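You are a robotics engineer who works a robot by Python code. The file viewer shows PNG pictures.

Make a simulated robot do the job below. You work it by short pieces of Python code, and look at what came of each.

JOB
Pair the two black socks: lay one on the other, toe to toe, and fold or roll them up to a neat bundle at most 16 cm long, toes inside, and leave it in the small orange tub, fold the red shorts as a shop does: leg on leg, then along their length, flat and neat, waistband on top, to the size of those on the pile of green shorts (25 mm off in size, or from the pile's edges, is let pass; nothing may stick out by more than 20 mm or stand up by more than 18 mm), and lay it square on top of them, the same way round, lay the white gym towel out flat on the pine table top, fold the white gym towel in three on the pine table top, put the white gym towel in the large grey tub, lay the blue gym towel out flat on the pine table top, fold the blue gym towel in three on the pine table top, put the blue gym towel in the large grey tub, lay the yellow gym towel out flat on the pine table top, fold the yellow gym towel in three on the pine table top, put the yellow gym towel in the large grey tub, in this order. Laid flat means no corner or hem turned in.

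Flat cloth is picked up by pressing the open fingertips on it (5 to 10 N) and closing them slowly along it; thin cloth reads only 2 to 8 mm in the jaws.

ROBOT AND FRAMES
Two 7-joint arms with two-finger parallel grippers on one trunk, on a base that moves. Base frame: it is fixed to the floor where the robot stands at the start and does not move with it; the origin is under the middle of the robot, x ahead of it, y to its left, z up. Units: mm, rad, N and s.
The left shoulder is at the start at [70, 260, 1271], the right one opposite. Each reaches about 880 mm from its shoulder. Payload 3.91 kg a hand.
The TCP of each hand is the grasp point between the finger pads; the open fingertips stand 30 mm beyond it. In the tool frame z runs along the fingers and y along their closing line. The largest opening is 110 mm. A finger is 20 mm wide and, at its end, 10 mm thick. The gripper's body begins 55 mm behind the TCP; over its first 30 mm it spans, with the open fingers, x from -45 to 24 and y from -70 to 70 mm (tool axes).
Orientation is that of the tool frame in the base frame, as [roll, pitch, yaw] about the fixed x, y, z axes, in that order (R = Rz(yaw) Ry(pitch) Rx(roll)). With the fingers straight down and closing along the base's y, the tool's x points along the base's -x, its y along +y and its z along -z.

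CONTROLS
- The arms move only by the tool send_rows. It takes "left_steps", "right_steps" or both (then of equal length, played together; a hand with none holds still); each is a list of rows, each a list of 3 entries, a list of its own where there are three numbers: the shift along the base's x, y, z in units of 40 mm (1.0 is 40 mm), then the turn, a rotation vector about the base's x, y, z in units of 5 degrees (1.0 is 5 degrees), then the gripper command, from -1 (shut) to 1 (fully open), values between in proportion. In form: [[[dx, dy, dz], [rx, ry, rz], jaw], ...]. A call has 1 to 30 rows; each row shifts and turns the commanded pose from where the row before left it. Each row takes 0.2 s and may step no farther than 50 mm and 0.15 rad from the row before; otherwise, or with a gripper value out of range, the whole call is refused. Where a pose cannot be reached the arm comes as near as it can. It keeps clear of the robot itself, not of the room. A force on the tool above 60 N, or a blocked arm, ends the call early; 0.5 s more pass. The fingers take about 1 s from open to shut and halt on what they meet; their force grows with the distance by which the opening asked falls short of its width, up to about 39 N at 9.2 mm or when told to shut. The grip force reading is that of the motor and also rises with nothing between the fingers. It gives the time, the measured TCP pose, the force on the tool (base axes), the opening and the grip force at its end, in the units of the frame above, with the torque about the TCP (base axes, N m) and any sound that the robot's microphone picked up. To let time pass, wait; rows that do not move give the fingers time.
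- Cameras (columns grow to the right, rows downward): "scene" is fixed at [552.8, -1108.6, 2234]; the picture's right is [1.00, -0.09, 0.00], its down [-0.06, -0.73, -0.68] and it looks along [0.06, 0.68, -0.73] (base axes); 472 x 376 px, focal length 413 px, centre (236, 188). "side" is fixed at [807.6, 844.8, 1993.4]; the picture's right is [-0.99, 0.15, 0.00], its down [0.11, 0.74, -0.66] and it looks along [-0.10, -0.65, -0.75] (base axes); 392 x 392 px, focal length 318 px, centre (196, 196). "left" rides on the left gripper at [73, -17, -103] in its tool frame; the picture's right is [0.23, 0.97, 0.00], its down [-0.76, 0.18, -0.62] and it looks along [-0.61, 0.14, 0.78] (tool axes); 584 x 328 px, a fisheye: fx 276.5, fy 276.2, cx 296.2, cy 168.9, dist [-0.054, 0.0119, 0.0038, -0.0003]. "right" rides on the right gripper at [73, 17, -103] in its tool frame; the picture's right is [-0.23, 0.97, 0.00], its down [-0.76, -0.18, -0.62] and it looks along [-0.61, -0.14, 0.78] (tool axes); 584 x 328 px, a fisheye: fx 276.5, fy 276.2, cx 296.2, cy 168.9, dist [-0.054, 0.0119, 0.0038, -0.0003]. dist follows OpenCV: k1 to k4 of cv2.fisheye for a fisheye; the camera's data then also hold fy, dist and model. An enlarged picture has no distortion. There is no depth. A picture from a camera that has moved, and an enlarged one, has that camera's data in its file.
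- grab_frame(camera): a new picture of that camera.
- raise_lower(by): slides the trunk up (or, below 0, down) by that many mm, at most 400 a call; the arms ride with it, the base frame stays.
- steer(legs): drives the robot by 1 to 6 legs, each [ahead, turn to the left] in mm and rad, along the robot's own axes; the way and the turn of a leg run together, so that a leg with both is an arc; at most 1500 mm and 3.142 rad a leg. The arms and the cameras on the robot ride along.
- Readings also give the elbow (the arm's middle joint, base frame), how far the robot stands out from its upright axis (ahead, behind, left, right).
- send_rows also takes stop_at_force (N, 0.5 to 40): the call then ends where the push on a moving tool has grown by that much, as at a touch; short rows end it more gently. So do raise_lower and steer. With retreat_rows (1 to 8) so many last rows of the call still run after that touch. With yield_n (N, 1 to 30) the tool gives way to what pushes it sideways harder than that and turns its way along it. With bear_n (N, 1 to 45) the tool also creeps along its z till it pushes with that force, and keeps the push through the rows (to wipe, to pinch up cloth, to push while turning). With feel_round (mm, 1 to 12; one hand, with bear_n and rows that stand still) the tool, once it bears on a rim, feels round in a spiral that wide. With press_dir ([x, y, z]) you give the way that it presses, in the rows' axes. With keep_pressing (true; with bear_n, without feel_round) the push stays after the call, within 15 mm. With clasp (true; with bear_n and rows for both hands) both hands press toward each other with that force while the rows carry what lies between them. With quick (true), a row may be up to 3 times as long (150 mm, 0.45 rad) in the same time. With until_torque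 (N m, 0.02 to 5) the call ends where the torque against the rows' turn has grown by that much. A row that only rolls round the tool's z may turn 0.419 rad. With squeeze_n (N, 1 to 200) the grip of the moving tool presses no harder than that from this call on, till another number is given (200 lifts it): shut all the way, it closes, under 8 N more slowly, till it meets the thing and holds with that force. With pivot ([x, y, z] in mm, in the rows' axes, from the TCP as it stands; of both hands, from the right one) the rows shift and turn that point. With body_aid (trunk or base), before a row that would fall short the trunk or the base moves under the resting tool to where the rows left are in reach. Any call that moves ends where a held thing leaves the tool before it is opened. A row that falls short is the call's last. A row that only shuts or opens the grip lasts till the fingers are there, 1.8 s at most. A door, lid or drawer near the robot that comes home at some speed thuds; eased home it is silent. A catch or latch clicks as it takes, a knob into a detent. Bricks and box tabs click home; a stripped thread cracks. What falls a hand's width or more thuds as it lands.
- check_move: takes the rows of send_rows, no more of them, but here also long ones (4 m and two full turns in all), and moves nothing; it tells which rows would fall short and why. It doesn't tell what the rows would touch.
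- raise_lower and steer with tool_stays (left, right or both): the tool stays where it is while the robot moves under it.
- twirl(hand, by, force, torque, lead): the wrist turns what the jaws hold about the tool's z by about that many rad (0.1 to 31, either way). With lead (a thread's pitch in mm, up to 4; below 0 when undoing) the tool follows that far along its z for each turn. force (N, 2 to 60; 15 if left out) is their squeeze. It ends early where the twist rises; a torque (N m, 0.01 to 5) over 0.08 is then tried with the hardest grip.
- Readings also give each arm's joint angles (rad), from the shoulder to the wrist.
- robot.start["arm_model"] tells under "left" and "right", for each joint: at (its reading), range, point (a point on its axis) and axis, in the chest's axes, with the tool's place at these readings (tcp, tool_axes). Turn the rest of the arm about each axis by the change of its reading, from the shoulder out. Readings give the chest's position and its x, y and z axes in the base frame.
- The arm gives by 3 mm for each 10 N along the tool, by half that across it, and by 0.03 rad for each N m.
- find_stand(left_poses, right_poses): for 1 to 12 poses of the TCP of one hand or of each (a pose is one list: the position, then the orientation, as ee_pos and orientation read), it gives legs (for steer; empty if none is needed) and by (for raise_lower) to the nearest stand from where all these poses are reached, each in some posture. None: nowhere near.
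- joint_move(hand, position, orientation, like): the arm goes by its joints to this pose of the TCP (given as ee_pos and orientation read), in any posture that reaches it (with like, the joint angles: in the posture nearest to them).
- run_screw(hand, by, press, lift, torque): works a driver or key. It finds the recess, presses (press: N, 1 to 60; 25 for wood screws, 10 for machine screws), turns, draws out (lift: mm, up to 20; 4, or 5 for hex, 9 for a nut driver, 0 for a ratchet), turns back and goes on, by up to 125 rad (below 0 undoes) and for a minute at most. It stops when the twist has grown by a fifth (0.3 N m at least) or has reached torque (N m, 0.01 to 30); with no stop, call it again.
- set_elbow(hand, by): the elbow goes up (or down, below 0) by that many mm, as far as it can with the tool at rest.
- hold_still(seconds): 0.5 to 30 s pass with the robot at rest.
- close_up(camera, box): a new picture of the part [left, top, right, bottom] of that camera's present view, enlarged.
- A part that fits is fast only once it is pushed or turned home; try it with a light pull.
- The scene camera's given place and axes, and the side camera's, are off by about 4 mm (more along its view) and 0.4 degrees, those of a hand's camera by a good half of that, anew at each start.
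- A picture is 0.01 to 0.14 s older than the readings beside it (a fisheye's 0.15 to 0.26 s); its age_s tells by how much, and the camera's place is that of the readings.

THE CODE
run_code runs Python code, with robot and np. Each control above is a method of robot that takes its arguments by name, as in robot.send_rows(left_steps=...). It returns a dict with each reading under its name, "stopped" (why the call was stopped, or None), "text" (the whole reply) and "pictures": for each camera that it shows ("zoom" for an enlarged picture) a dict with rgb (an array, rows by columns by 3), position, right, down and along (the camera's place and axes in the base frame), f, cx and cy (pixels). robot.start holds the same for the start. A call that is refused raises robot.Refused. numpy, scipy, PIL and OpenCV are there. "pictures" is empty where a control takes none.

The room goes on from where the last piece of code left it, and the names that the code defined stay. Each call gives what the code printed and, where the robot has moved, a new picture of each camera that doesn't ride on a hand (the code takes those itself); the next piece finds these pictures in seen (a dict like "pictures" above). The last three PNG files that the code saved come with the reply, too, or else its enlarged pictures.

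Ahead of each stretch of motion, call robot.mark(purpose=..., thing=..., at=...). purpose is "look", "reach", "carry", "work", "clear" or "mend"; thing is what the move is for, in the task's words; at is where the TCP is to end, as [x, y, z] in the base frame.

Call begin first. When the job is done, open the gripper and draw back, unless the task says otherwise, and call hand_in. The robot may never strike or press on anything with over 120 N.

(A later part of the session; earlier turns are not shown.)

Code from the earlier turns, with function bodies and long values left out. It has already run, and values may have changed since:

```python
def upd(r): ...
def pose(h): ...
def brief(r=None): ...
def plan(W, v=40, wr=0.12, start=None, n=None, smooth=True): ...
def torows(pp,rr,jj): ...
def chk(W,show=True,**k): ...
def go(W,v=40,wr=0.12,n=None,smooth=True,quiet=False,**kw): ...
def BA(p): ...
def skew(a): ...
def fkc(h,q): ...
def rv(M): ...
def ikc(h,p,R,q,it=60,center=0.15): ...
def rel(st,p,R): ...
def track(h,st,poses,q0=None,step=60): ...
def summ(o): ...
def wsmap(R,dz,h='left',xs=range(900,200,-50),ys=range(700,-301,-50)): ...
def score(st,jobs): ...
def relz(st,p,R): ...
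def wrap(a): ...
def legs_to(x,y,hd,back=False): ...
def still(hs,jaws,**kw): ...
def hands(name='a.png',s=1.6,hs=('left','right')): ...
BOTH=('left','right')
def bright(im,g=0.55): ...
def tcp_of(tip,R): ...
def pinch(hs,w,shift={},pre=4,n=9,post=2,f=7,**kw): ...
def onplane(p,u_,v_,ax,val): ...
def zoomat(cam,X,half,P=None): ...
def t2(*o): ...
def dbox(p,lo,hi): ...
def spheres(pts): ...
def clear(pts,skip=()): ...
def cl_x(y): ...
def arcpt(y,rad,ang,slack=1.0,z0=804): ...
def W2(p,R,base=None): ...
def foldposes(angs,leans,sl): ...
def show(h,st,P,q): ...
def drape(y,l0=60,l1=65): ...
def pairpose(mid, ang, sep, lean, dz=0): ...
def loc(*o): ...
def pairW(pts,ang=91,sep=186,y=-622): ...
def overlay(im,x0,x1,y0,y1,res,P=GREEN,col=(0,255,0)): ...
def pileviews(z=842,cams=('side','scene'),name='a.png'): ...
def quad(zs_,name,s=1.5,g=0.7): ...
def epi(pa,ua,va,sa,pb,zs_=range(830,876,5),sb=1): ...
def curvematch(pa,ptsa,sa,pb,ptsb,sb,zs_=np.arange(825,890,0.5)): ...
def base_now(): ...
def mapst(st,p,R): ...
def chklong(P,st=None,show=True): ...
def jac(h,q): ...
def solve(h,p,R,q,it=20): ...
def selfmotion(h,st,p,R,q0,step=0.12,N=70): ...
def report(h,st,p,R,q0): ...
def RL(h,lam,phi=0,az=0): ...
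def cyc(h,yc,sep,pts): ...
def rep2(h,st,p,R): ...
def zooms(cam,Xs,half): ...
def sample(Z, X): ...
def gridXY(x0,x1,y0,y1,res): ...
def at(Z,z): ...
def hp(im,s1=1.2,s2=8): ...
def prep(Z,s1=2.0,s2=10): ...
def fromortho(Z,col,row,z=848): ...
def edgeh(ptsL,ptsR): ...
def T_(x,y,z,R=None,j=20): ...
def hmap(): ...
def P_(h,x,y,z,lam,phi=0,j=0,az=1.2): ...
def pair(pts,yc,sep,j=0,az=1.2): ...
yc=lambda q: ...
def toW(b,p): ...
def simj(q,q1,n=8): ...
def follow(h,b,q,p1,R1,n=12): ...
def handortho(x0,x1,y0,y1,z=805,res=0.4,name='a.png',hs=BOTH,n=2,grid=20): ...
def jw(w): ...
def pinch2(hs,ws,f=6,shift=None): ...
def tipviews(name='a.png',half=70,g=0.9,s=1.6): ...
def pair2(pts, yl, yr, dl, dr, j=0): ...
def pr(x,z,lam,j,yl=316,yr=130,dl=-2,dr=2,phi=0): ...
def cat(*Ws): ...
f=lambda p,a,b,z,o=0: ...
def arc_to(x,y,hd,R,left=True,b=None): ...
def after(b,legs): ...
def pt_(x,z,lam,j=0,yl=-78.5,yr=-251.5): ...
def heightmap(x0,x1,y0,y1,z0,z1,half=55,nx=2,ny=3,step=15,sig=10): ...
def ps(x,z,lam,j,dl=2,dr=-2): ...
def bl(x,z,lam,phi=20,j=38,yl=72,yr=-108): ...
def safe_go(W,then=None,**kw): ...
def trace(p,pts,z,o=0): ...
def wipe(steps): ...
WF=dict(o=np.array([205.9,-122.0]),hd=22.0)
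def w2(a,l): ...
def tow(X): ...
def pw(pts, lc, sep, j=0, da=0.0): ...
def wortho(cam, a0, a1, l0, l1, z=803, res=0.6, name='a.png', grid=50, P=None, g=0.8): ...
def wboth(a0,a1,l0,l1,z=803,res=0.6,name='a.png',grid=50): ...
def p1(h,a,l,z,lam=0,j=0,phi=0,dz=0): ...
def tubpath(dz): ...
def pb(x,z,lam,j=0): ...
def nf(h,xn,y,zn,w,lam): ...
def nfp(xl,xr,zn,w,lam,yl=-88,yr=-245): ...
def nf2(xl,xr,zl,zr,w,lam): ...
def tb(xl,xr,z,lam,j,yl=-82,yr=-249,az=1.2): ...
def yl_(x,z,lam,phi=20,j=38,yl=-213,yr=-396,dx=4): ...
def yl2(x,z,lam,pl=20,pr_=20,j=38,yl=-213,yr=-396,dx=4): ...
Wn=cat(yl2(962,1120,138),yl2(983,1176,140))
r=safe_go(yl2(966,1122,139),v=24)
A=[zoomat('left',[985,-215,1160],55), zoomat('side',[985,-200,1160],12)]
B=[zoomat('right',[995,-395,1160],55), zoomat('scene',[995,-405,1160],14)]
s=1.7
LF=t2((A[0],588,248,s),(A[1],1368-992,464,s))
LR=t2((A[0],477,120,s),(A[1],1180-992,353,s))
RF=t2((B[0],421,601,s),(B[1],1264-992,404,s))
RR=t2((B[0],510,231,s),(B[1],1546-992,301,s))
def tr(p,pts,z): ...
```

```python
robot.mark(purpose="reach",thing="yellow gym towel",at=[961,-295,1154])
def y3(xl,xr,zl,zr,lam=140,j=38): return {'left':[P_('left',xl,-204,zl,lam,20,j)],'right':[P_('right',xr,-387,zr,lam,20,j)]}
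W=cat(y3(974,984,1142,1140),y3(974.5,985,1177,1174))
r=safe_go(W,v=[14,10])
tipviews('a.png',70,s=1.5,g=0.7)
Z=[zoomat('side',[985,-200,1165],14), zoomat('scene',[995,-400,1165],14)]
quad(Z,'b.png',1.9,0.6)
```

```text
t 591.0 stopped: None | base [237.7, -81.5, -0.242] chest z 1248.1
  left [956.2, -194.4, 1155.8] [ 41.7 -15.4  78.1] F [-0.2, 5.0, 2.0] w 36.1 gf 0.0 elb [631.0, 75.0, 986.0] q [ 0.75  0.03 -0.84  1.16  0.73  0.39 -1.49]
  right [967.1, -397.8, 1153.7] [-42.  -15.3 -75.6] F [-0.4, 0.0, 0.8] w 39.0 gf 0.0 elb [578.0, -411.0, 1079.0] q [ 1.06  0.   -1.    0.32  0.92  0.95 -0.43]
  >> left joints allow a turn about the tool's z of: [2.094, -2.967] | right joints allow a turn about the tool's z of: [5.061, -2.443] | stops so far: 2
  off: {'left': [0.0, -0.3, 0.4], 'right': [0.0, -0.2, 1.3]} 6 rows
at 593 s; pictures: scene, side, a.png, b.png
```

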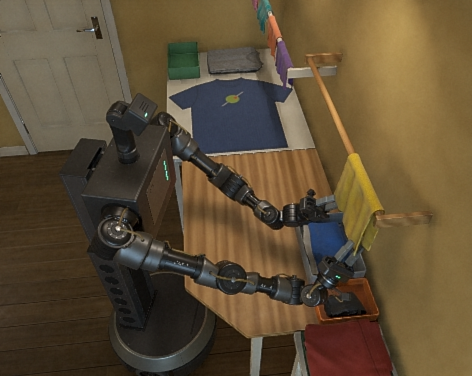

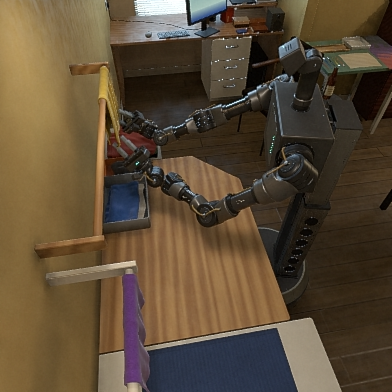

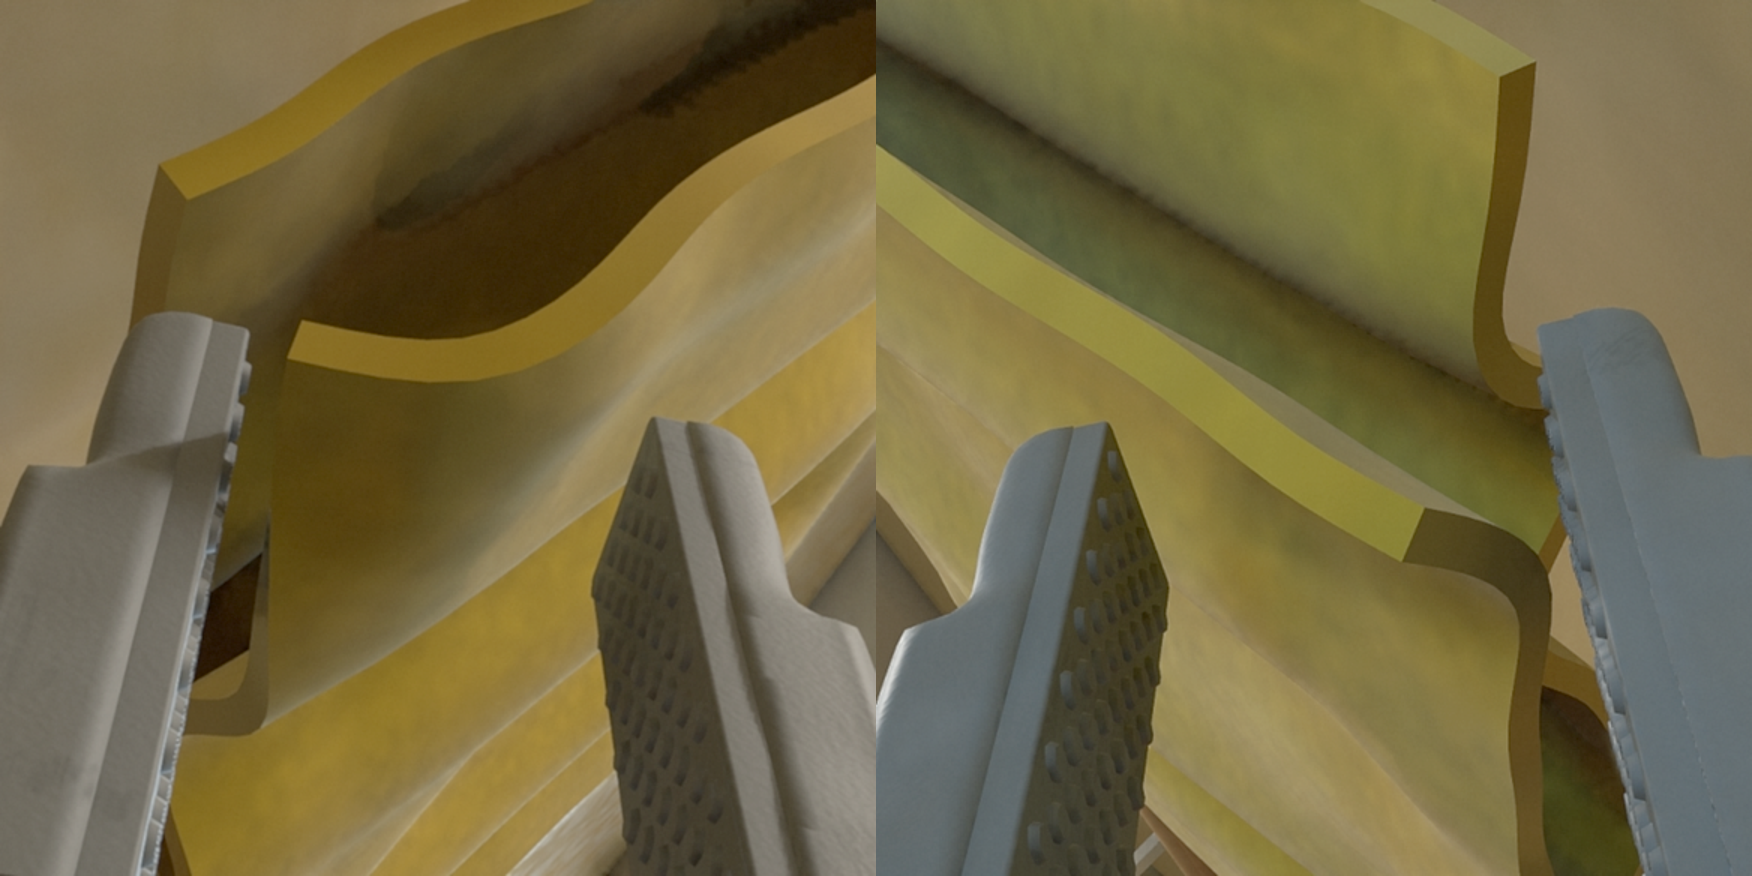

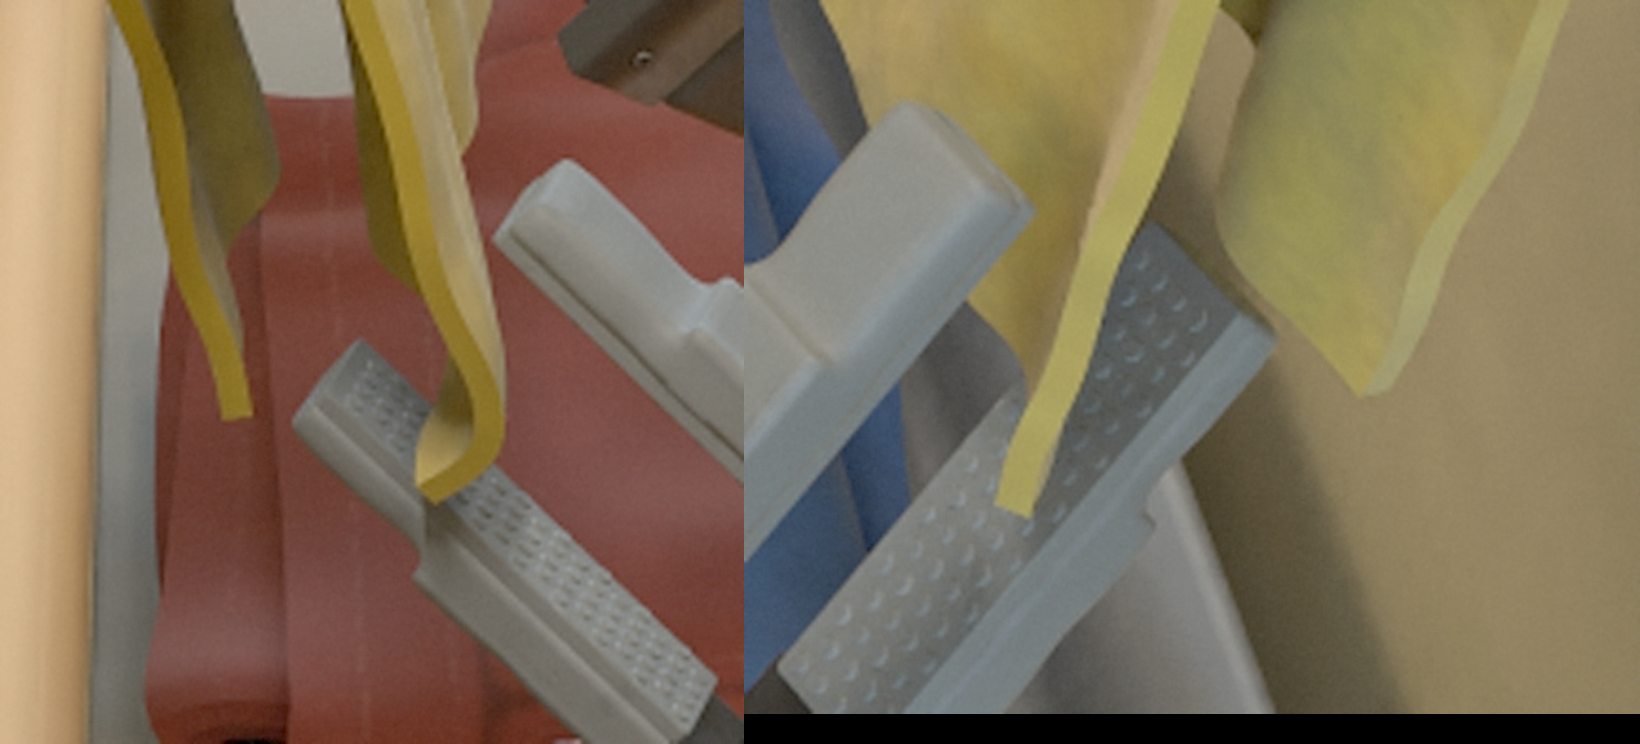

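```python
W={}
for h,steps in (('left',[(6,30),(11,22),(16,14)]),('right',[(4,28),(9,20),(14,13)])):
    p,R=pose(h)[:2]; W[h]=[(p-d*R[:,2],R,w) for d,w in steps]
r=go(W,n=[2,3,3],smooth=False)
tipviews('a.png',60,s=1.5,g=0.7)
Z=[zoomat('side',[975,-200,1165],14), zoomat('scene',[985,-400,1165],14)]
quad(Z,'b.png',1.9,0.6)
```

```text
t 594.4 stopped: None | base [237.7, -81.5, -0.242] chest z 1248.1
  left [947.2, -188.4, 1143.9] [ 41.8 -15.4  78.1] F [-0.2, 4.8, 2.2] w 14.3 gf 0.2 elb [624.0, 83.0, 976.1] q [ 0.72  0.05 -0.85  1.2   0.74  0.39 -1.5 ]
  right [959.6, -402.5, 1142.9] [-42.1 -15.2 -75.6] F [-0.7, 0.0, 1.2] w 10.9 gf 0.0 elb [572.0, -416.0, 1070.0] q [ 1.04  0.02 -1.02  0.33  0.96  0.94 -0.4 ]
  >> left joints allow a turn about the tool's z of: [1.92, -2.967] | right joints allow a turn about the tool's z of: [5.061, -2.618] | stops so far: 2
  off: {'left': [0.8, 0.7, -0.4], 'right': [0.9, 0.3, -0.8]} 8 rows
at 595 s; pictures: scene, side, a.png, b.png
```

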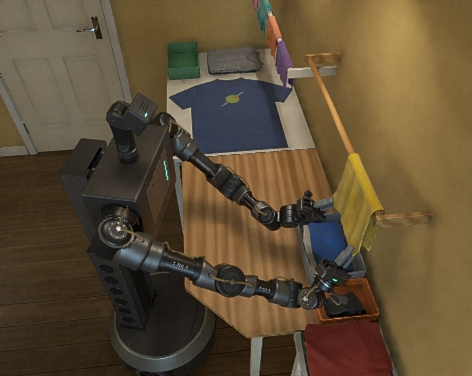

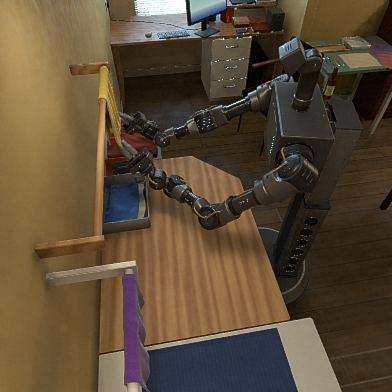

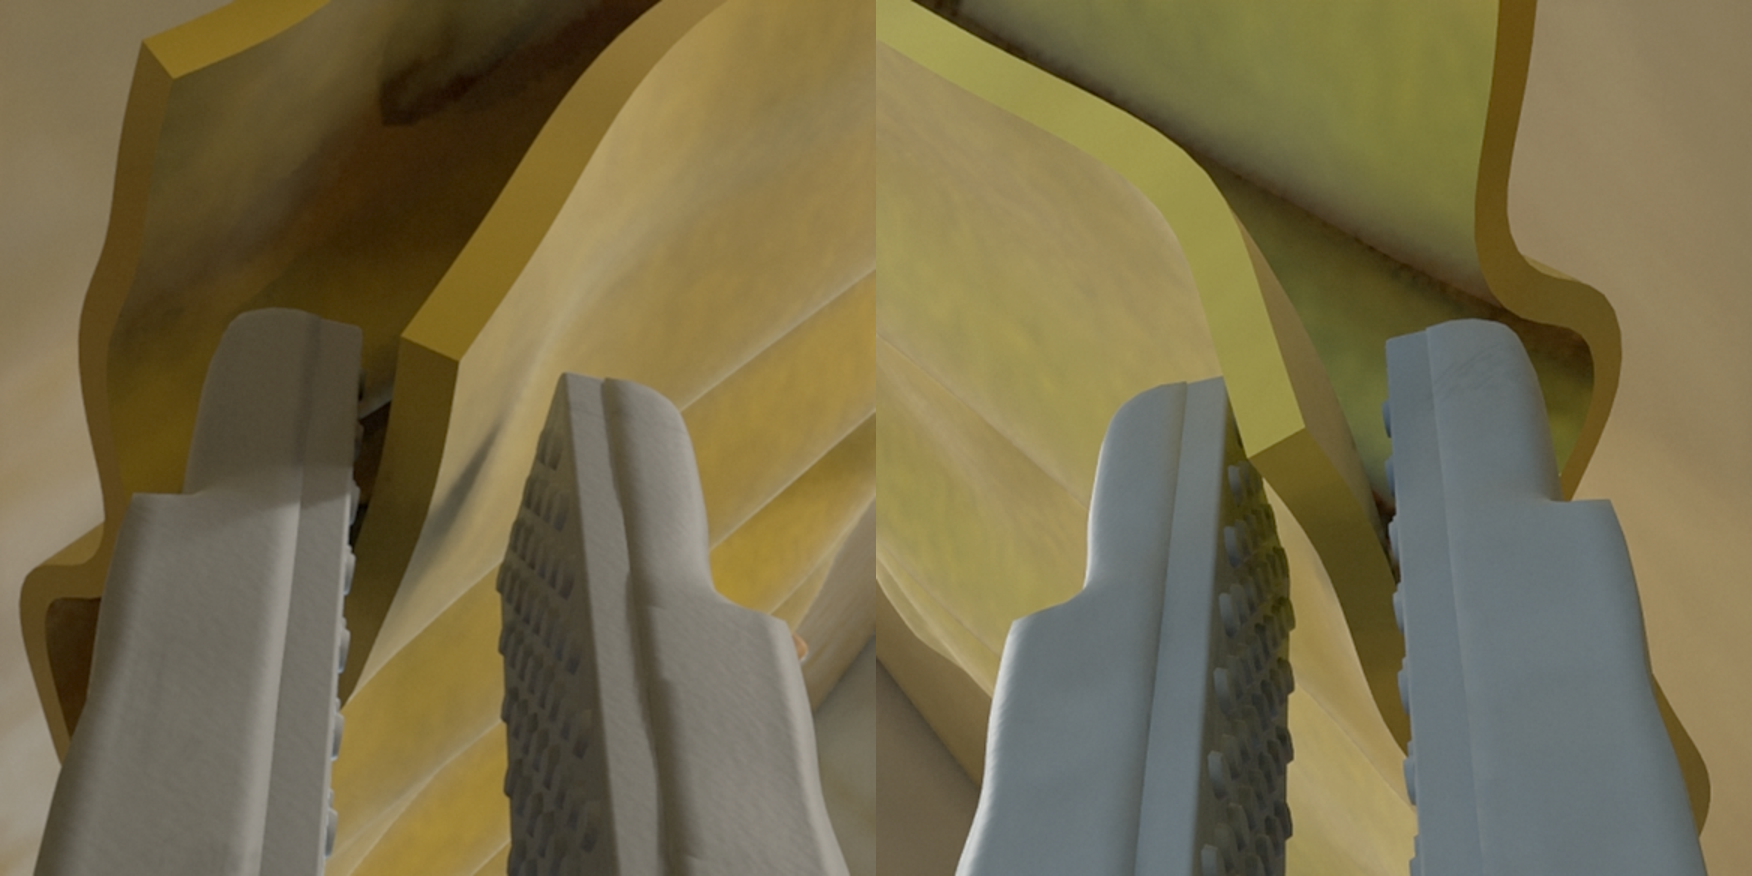

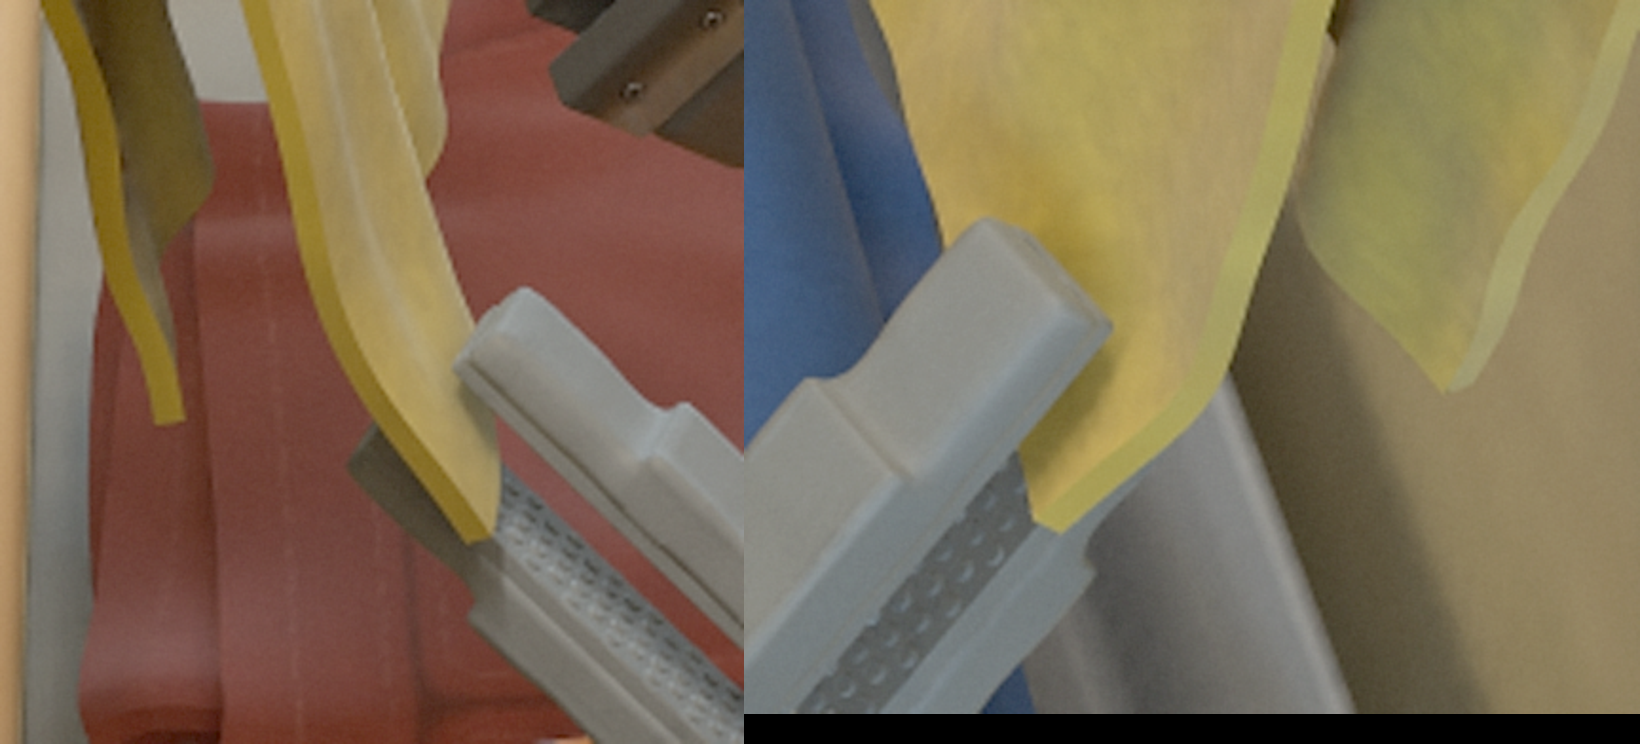

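```python
still(BOTH,[0])
tipviews('a.png',60,s=1.4,g=0.7)
Wy=cat(*[{'left':[P_('left',x-2,yl,z,lam,20,0)],'right':[P_('right',x+2,yl-s_,z,lam,20,0)]} for x,z,lam,yl,s_ in ((900,1195,134,-196,193),(868,1300,128,-193,196),(852,1480,120,-190,196),(846,1640,116,-186,196),(845,1765,114,-184,196))])
print(chk(Wy,show=False,v=[16,22,32,30,24])['text'])
for h in BOTH: p,R=pose(h)[:2]; print(h,(p+30*R[:,2]).round(1))
```

```text
t 599.8 stopped: None | base [237.7, -81.5, -0.242] chest z 1248.1
  left [947.5, -188.5, 1143.9] [ 41.8 -15.4  78.1] F [-0.2, 4.7, 2.1] w 3.4 gf 7.5 elb [624.0, 83.0, 977.0] q [ 0.72  0.05 -0.85  1.19  0.74  0.39 -1.5 ]
  right [959.5, -402.5, 1143.0] [-42.2 -15.2 -75.6] F [-0.6, -0.1, 1.2] w 2.9 gf 39.5 elb [572.0, -416.0, 1070.0] q [ 1.04  0.02 -1.03  0.33  0.97  0.93 -0.39]
  >> left joints allow a turn about the tool's z of: [1.92, -2.967] | right joints allow a turn about the tool's z of: [5.061, -2.618] | stops so far: 2
every row is in reach
left [ 965.8 -198.4 1165.5]
right [ 977.6 -391.8 1164.5]
at 600 s; pictures: scene, side, a.png
```

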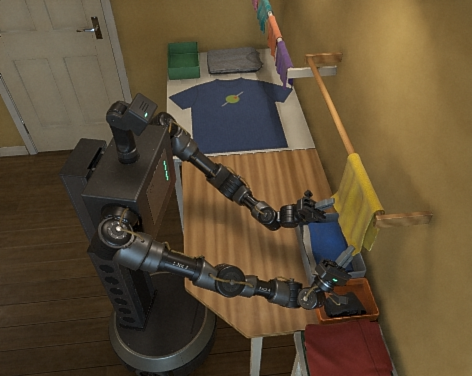

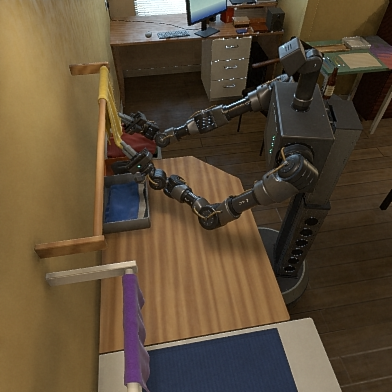

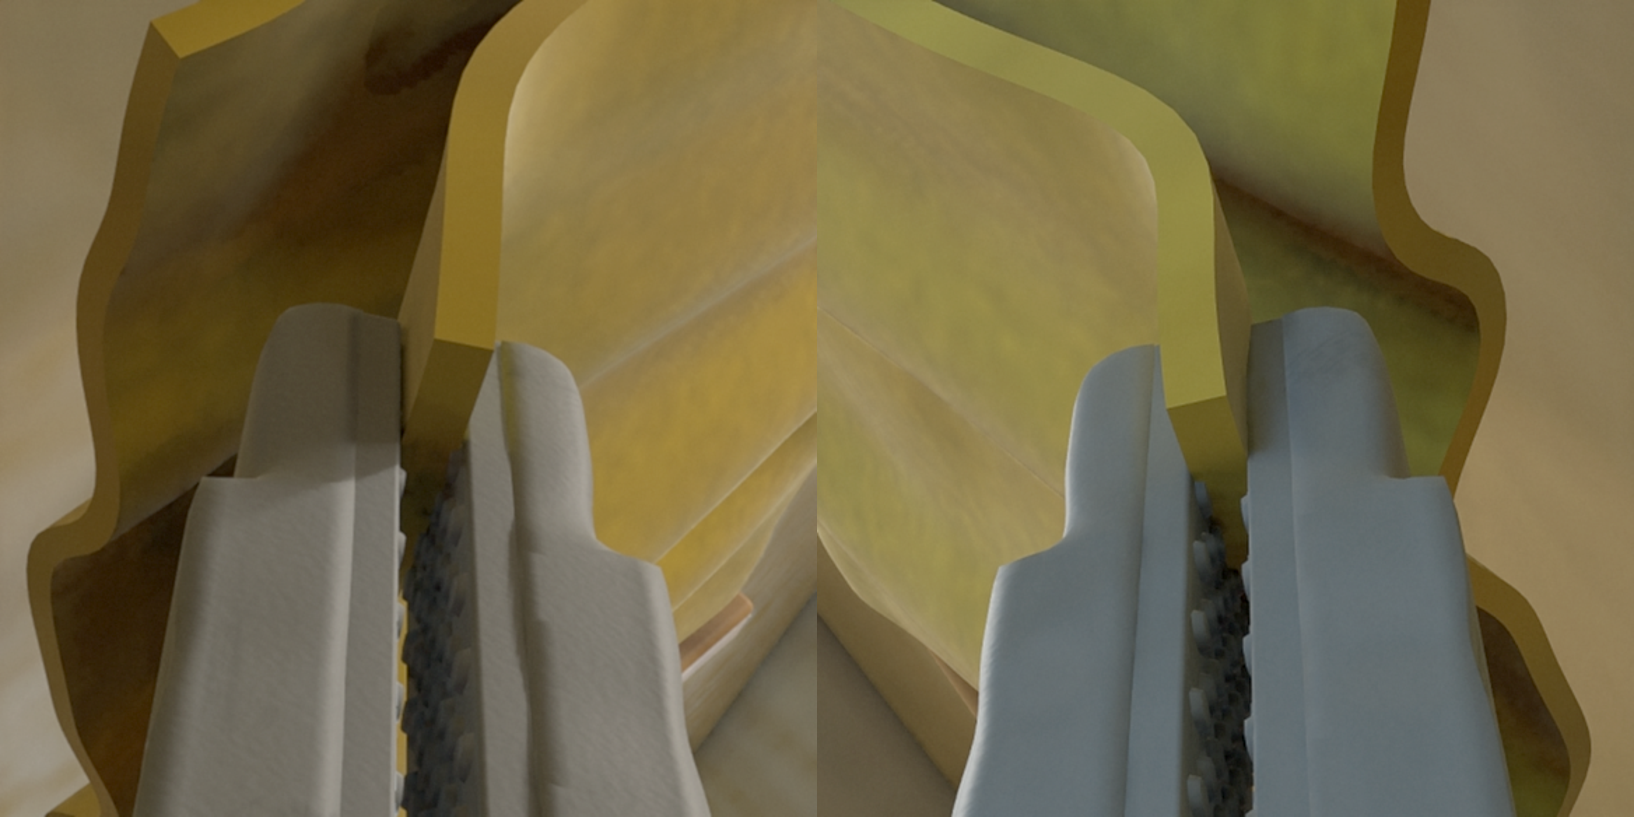

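```python
robot.mark(purpose="carry",thing="yellow gym towel",at=[820,-284,1755])
def y4(x,z,lam,yl,s_): return {'left':[P_('left',x-2,yl,z,lam,20,0)],'right':[P_('right',x+2,yl-s_,z,lam,20,0)]}
r=safe_go(y4(915,1190,135,-197,194),v=14,squeeze_n=200)
if min(r['left_finger_force'],r['right_finger_force'])>20:
    Wy=cat(y4(870,1300,128,-194,196),y4(852,1480,120,-191,197),y4(846,1640,116,-188,197),y4(845,1765,114,-186,197))
    r=safe_go(Wy,v=[22,32,30,24])
tipviews('a.png',60,s=1.3,g=0.7)
Zs=[zoomat('scene',[900,-290,1500],75), zoomat('side',[900,-290,1500],90)]
quad(Zs,'c.png',1.5,0.8)
```

```text
t 602.3 stopped: None | base [237.7, -81.5, -0.242] chest z 1248.0
  left [893.2, -187.0, 1169.7] [ 46.4 -13.9  77. ] F [-0.2, 4.7, 2.1] w 3.4 gf 7.5 elb [607.0, 108.0, 957.0] q [ 0.65  0.1  -0.91  1.55  0.76  0.13 -1.66]
  right [897.1, -401.8, 1169.9] [-46.3 -13.9 -74.4] F [-0.7, 0.1, 0.9] w 2.9 gf 38.9 elb [483.0, -549.0, 1029.0] q [ 0.86  0.43 -1.02  1.29  0.6   0.47 -0.83]
  >> left joints allow a turn about the tool's z of: [1.571, -2.967] | right joints allow a turn about the tool's z of: [5.061, -2.618] | stops so far: 2
  off: {'left': [0.3, 0.2, -0.4], 'right': [-0.2, -0.1, -0.2]} 5 rows
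at 602 s; pictures: scene, side, a.png, c.png
```

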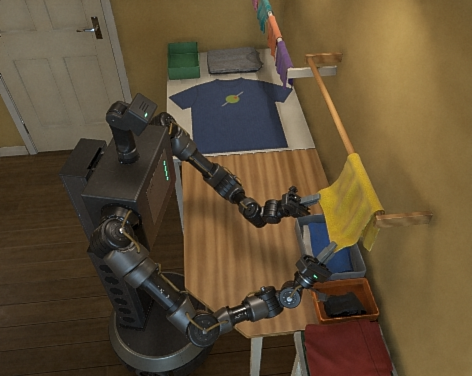

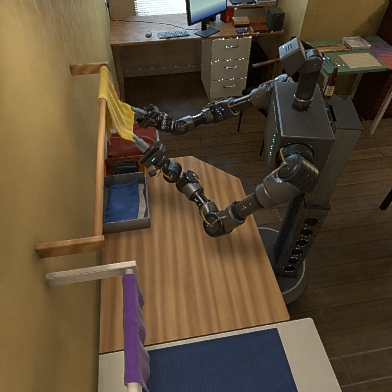

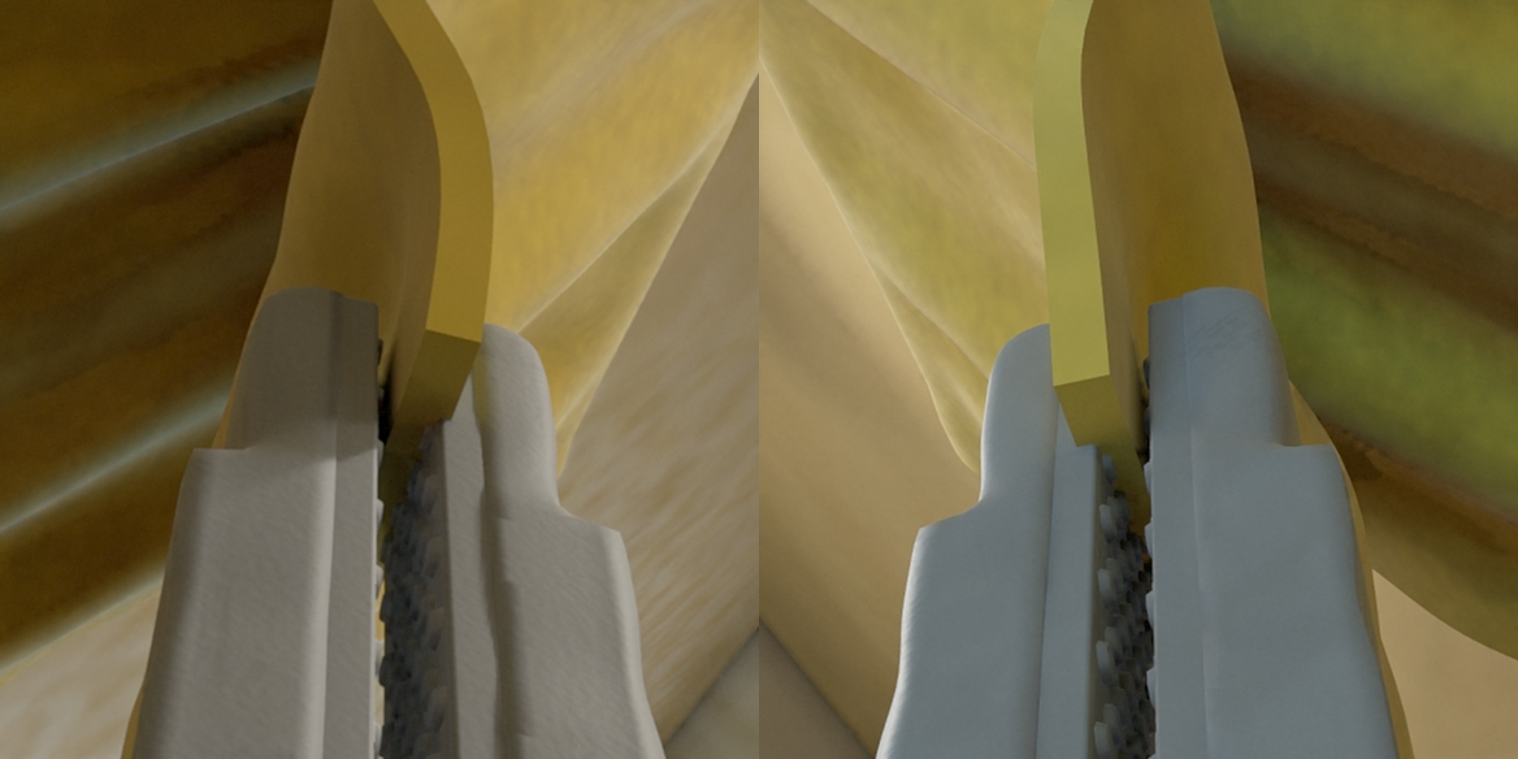

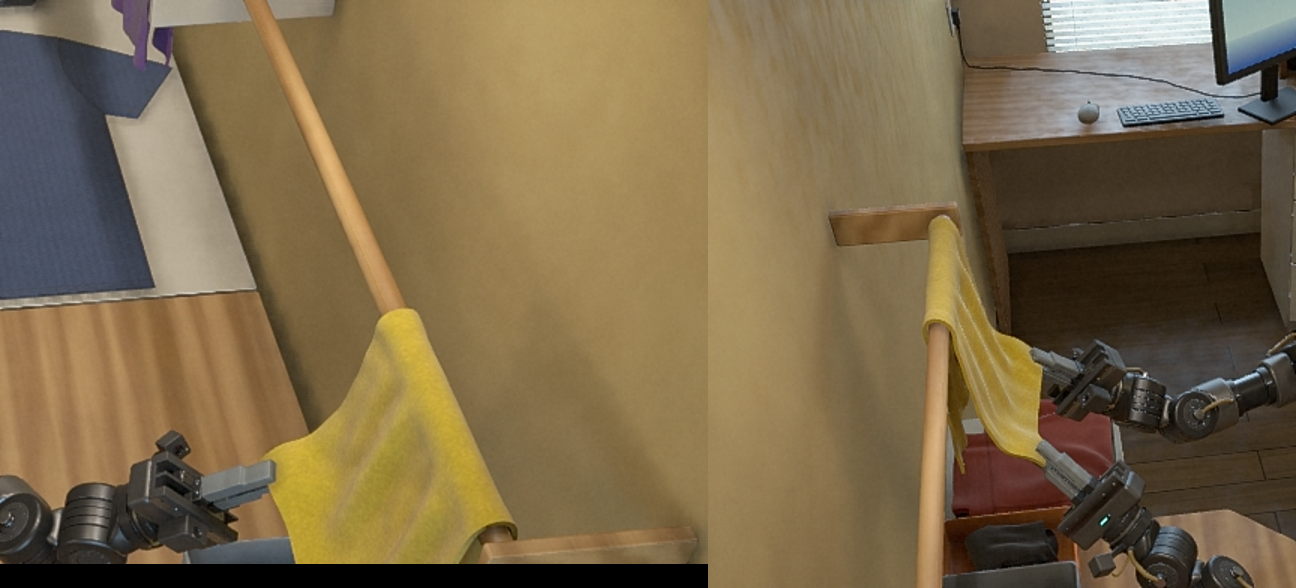

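```python
Wy=cat(y4(870,1300,128,-194,195),y4(852,1480,120,-191,196),y4(846,1640,116,-188,196),y4(845,1765,114,-186,196))
r=safe_go(Wy,v=[22,32,30,24],squeeze_n=38)
tipviews('a.png',60,s=1.3,g=0.7)
Z=[zoomat('scene',[855,-290,1400],45), zoomat('side',[855,-290,1400],45)]
print(quad(Z,'c.png',2.0,0.7))
```

```text
t 608.5 stopped: None | base [237.7, -81.5, -0.242] chest z 1248.2
  left [816.3, -175.7, 1753.7] [67.3 -7.8 72.8] F [0.2, 4.3, 1.3] w 3.4 gf 7.0 elb [667.0, -34.0, 1390.0] q [ 1.89 -0.26 -0.34  1.29  0.53 -1.22 -1.86]
  right [821.3, -393.3, 1753.6] [-67.4  -8.  -70.6] F [-0.8, 0.3, 0.7] w 2.9 gf 38.9 elb [493.0, -554.0, 1452.0] q [ 2.12  0.43 -0.87  1.09 -0.65 -0.19 -0.13]
  >> left joints allow a turn about the tool's z of: [4.189, -5.236] | right joints allow a turn about the tool's z of: [4.887, -4.014] | stops so far: 2
  off: {'left': [-0.7, 0.6, 0.2], 'right': [-0.2, -0.5, 0.1]} 24 rows
[0, 944]
at 613 s; pictures: scene, side, a.png, c.png
```

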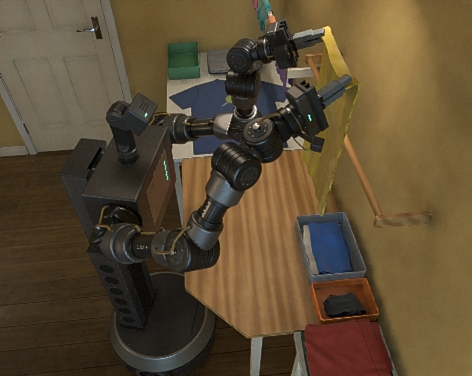

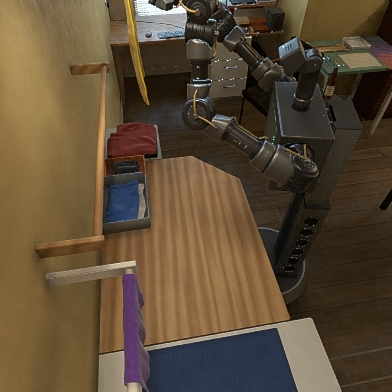

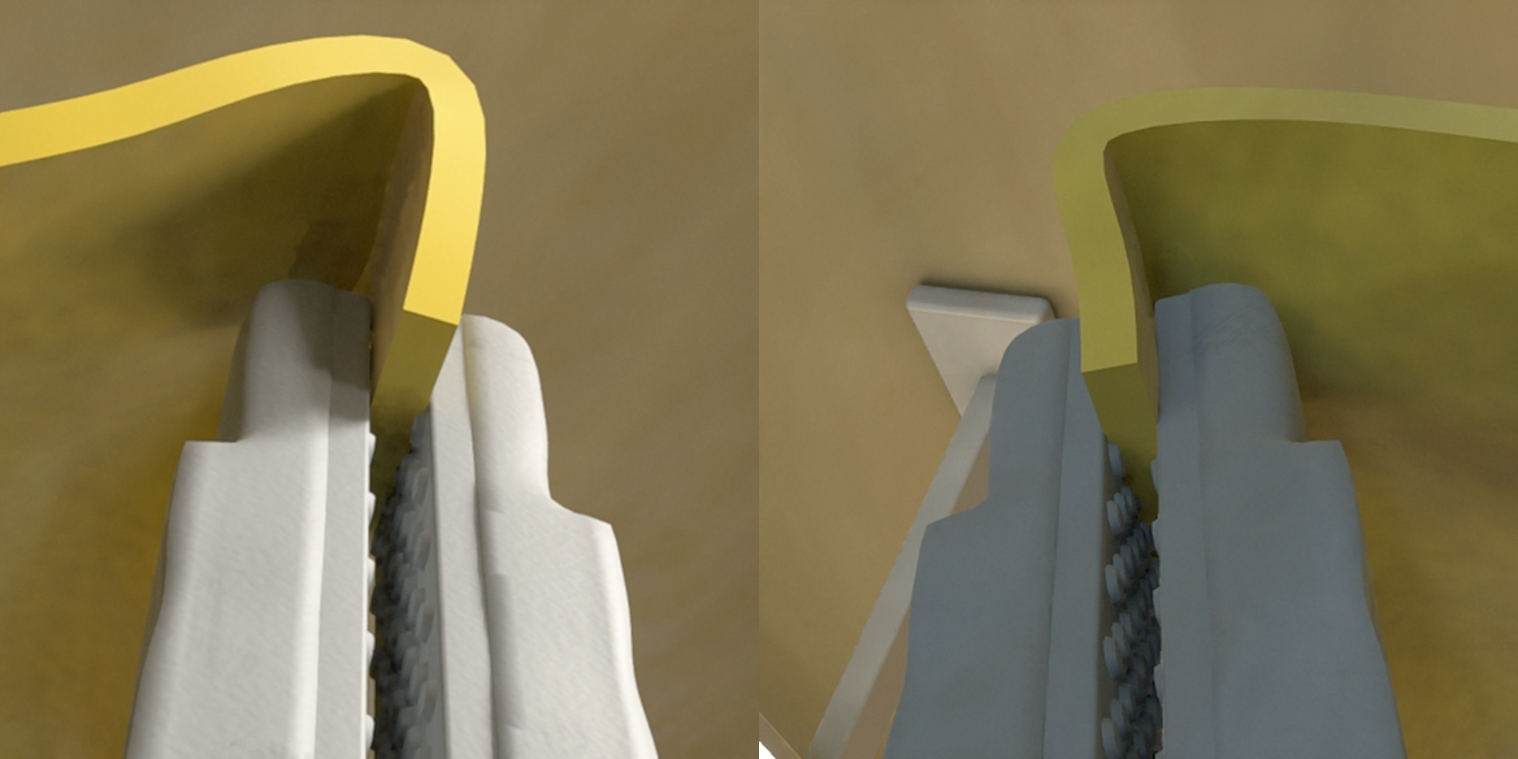

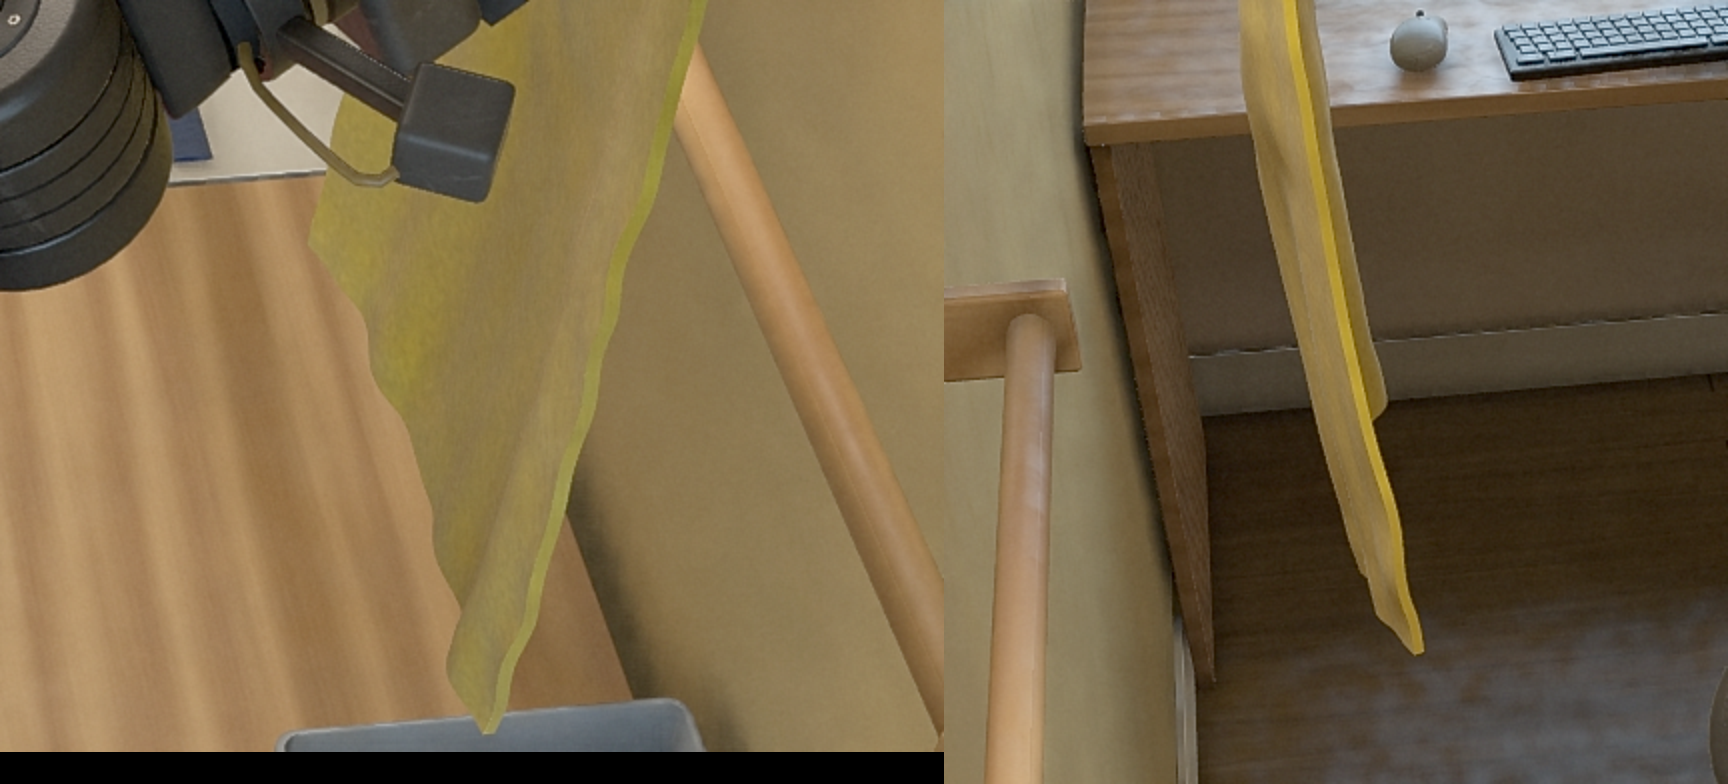

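```python
X=t2((Z[0],308,243,2.0),(Z[1],1419-944,654,2.0)); print(X, onplane(Z[0],488/2,734/2,2,X[0][2]).round(0))
hang=1765-X[0][2]; print('hang',hang)
b=base_now(); legs=[[-30,0.582]]; e=after(b,legs); print(e)
WF['o']=e[:2].copy(); WF['hd']=float(np.degrees(e[2])); print(tow([[891,-22]]), w2(835,135), w2(385,135))
W=pw([(668,1540,102,20),(735,1315,93,20),(831,1248,90,20)],12,197)
t=chklong(W,[e[0],e[1],e[2],1247])
if 'every row' in t and 395<hang<430:
    x,y=w2(805,12)
    robot.mark(purpose="carry",thing="yellow gym towel",at=[float(x),float(y),1248])
    r=upd(robot.steer(legs=legs)); brief(r)
    b=base_now(); WF['o']=b[:2].copy(); WF['hd']=float(np.degrees(b[2])); print(WF, tow([[891,-22]]))
    W=pw([(668,1540,102,20),(735,1315,93,20),(831,1248,90,20)],12,197)
    r=safe_go(W,v=[32,32,22])
```

```text
(array([ 830., -165., 1350.]), array([1.9, 1.9])) [ 841. -406. 1350.]
hang 415.0
[208.15711764 -82.94876091   0.34      ]
[[ 664.07893822 -170.25955852]] [950.33650592 322.78484087] [526.09690643 172.71564941]
every row is in reach
t 615.6 stopped: None | base [207.4, -82.8, 0.335] chest z 1248.2
  left [742.8, 153.3, 1754.3] [ 67.3  -7.8 105.9] F [-1.7, 4.1, 1.4] w 3.4 gf 6.8 elb [540.0, 192.0, 1390.0] q [ 1.89 -0.26 -0.34  1.29  0.53 -1.22 -1.86]
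  right [866.5, -25.7, 1754.3] [-67.6  -8.2 -37. ] F [-0.8, 0.0, 0.7] w 2.9 gf 39.2 elb [678.0, -339.0, 1453.0] q [ 2.13  0.43 -0.87  1.08 -0.66 -0.18 -0.13]
  >> stops so far: 2
{'o': array([207.4, -82.8]), 'hd': 19.19408613688258} [[ 665.58805319 -167.3264577 ]]
t 622.3 stopped: None | base [207.4, -82.8, 0.335] chest z 1248.4
  left [926.9, 295.8, 1247.3] [90.  -0.1 89.2] F [-2.0, 4.2, 0.9] w 3.4 gf 6.6 elb [502.0, 267.0, 1052.0] q [ 0.94 -0.06 -0.05  1.42 -0.38 -0.76 -1.3 ]
  right [997.6, 91.4, 1247.3] [-89.9  -0.1 -50.7] F [-0.6, -0.1, 0.8] w 2.9 gf 39.3 elb [737.0, -316.0, 1204.0] q [ 1.42  0.43 -1.32  1.42 -0.05 -0.62 -0.2 ]
  >> left joints allow a turn about the tool's z of: [3.665, -0.873] | right joints allow a turn about the tool's z of: [3.84, -3.84] | stops so far: 2
  off: {'left': [1.0, 0.6, -0.7], 'right': [0.2, 1.6, -0.7]} 22 rows
at 623 s; pictures: scene, side
```

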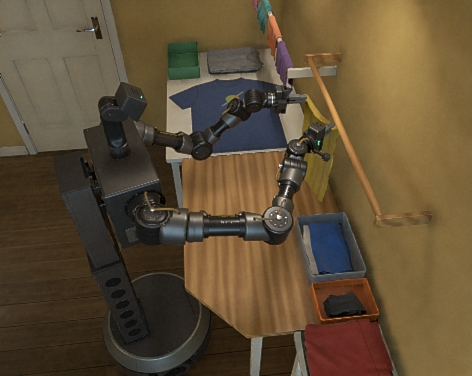

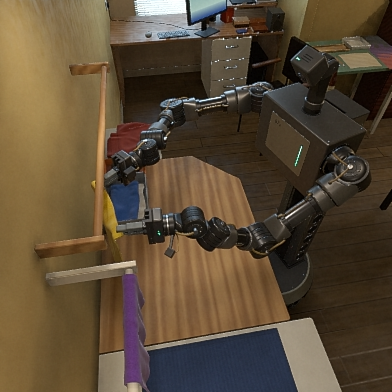

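```python
x,y=w2(395,12)
robot.mark(purpose="work",thing="yellow gym towel",at=[float(x),float(y),843])
r=upd(robot.set_elbow(hand='left',by=220)); brief(r)
Wd=pw([(788,1202,82,20),(636,1038,45,20),(478,878,36,20),(408,820,36,20)],12,197)
chklong(cat(Wd,pw([(374,822,25,14),(370,850,14,7),(402,875,0),(408,806,0),(350,968,0),(490,823,-10),(655,803,0)],12,192)))
```

```text
t 626.1 stopped: None | base [207.4, -82.8, 0.335] chest z 1248.1
  left [926.8, 295.9, 1247.0] [89.9 -0.1 89.2] F [-2.4, 4.1, 0.9] w 3.4 gf 6.7 elb [463.0, 445.0, 1266.0] q [ 1.63  0.5  -1.69  1.44  0.04 -0.58  0.08]
  right [997.5, 91.3, 1247.4] [-89.9  -0.1 -50.7] F [-0.6, -0.5, 0.8] w 2.9 gf 39.3 elb [737.0, -316.0, 1204.0] q [ 1.43  0.43 -1.32  1.42 -0.05 -0.62 -0.2 ]
  >> stops so far: 2
every row is in reach
at 627 s; pictures: scene, side
```

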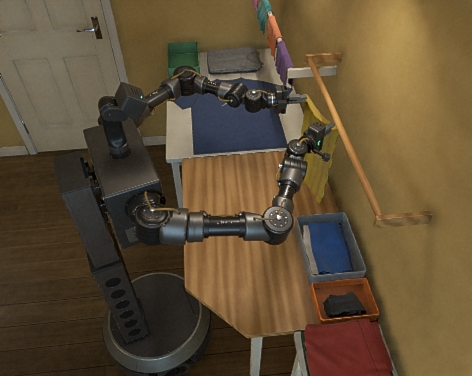

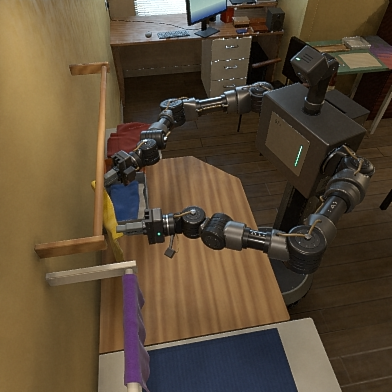

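```python
r=safe_go(Wd,v=26)
wboth(330,900,-190,200)
tipviews('b.png',70,s=1.2)
```

```text
t 633.0 stopped: None | base [207.4, -82.8, 0.335] chest z 1248.5
  left [536.8, 160.0, 844.3] [142.2  16.1  97.2] F [-1.2, 2.1, 0.5] w 3.4 gf 6.4 elb [326.0, 476.0, 1050.0] q [ 0.86  0.74 -1.7   2.29 -0.27 -1.18  0.39]
  right [608.7, -46.2, 842.8] [-142.5   16.   -59.1] F [-0.6, -0.2, 0.4] w 2.9 gf 39.1 elb [623.0, -425.0, 1001.0] q [ 0.69  0.63 -1.39  2.26 -0.67 -1.24  0.57]
  >> left joints allow a turn about the tool's z of: [3.316, -2.618] | right joints allow a turn about the tool's z of: [2.618, -3.665] | stops so far: 2
  off: {'left': [-0.6, 0.1, 1.5], 'right': [-0.2, -0.7, -0.0]} 24 rows
at 633 s; pictures: scene, side, a.png, b.png
```

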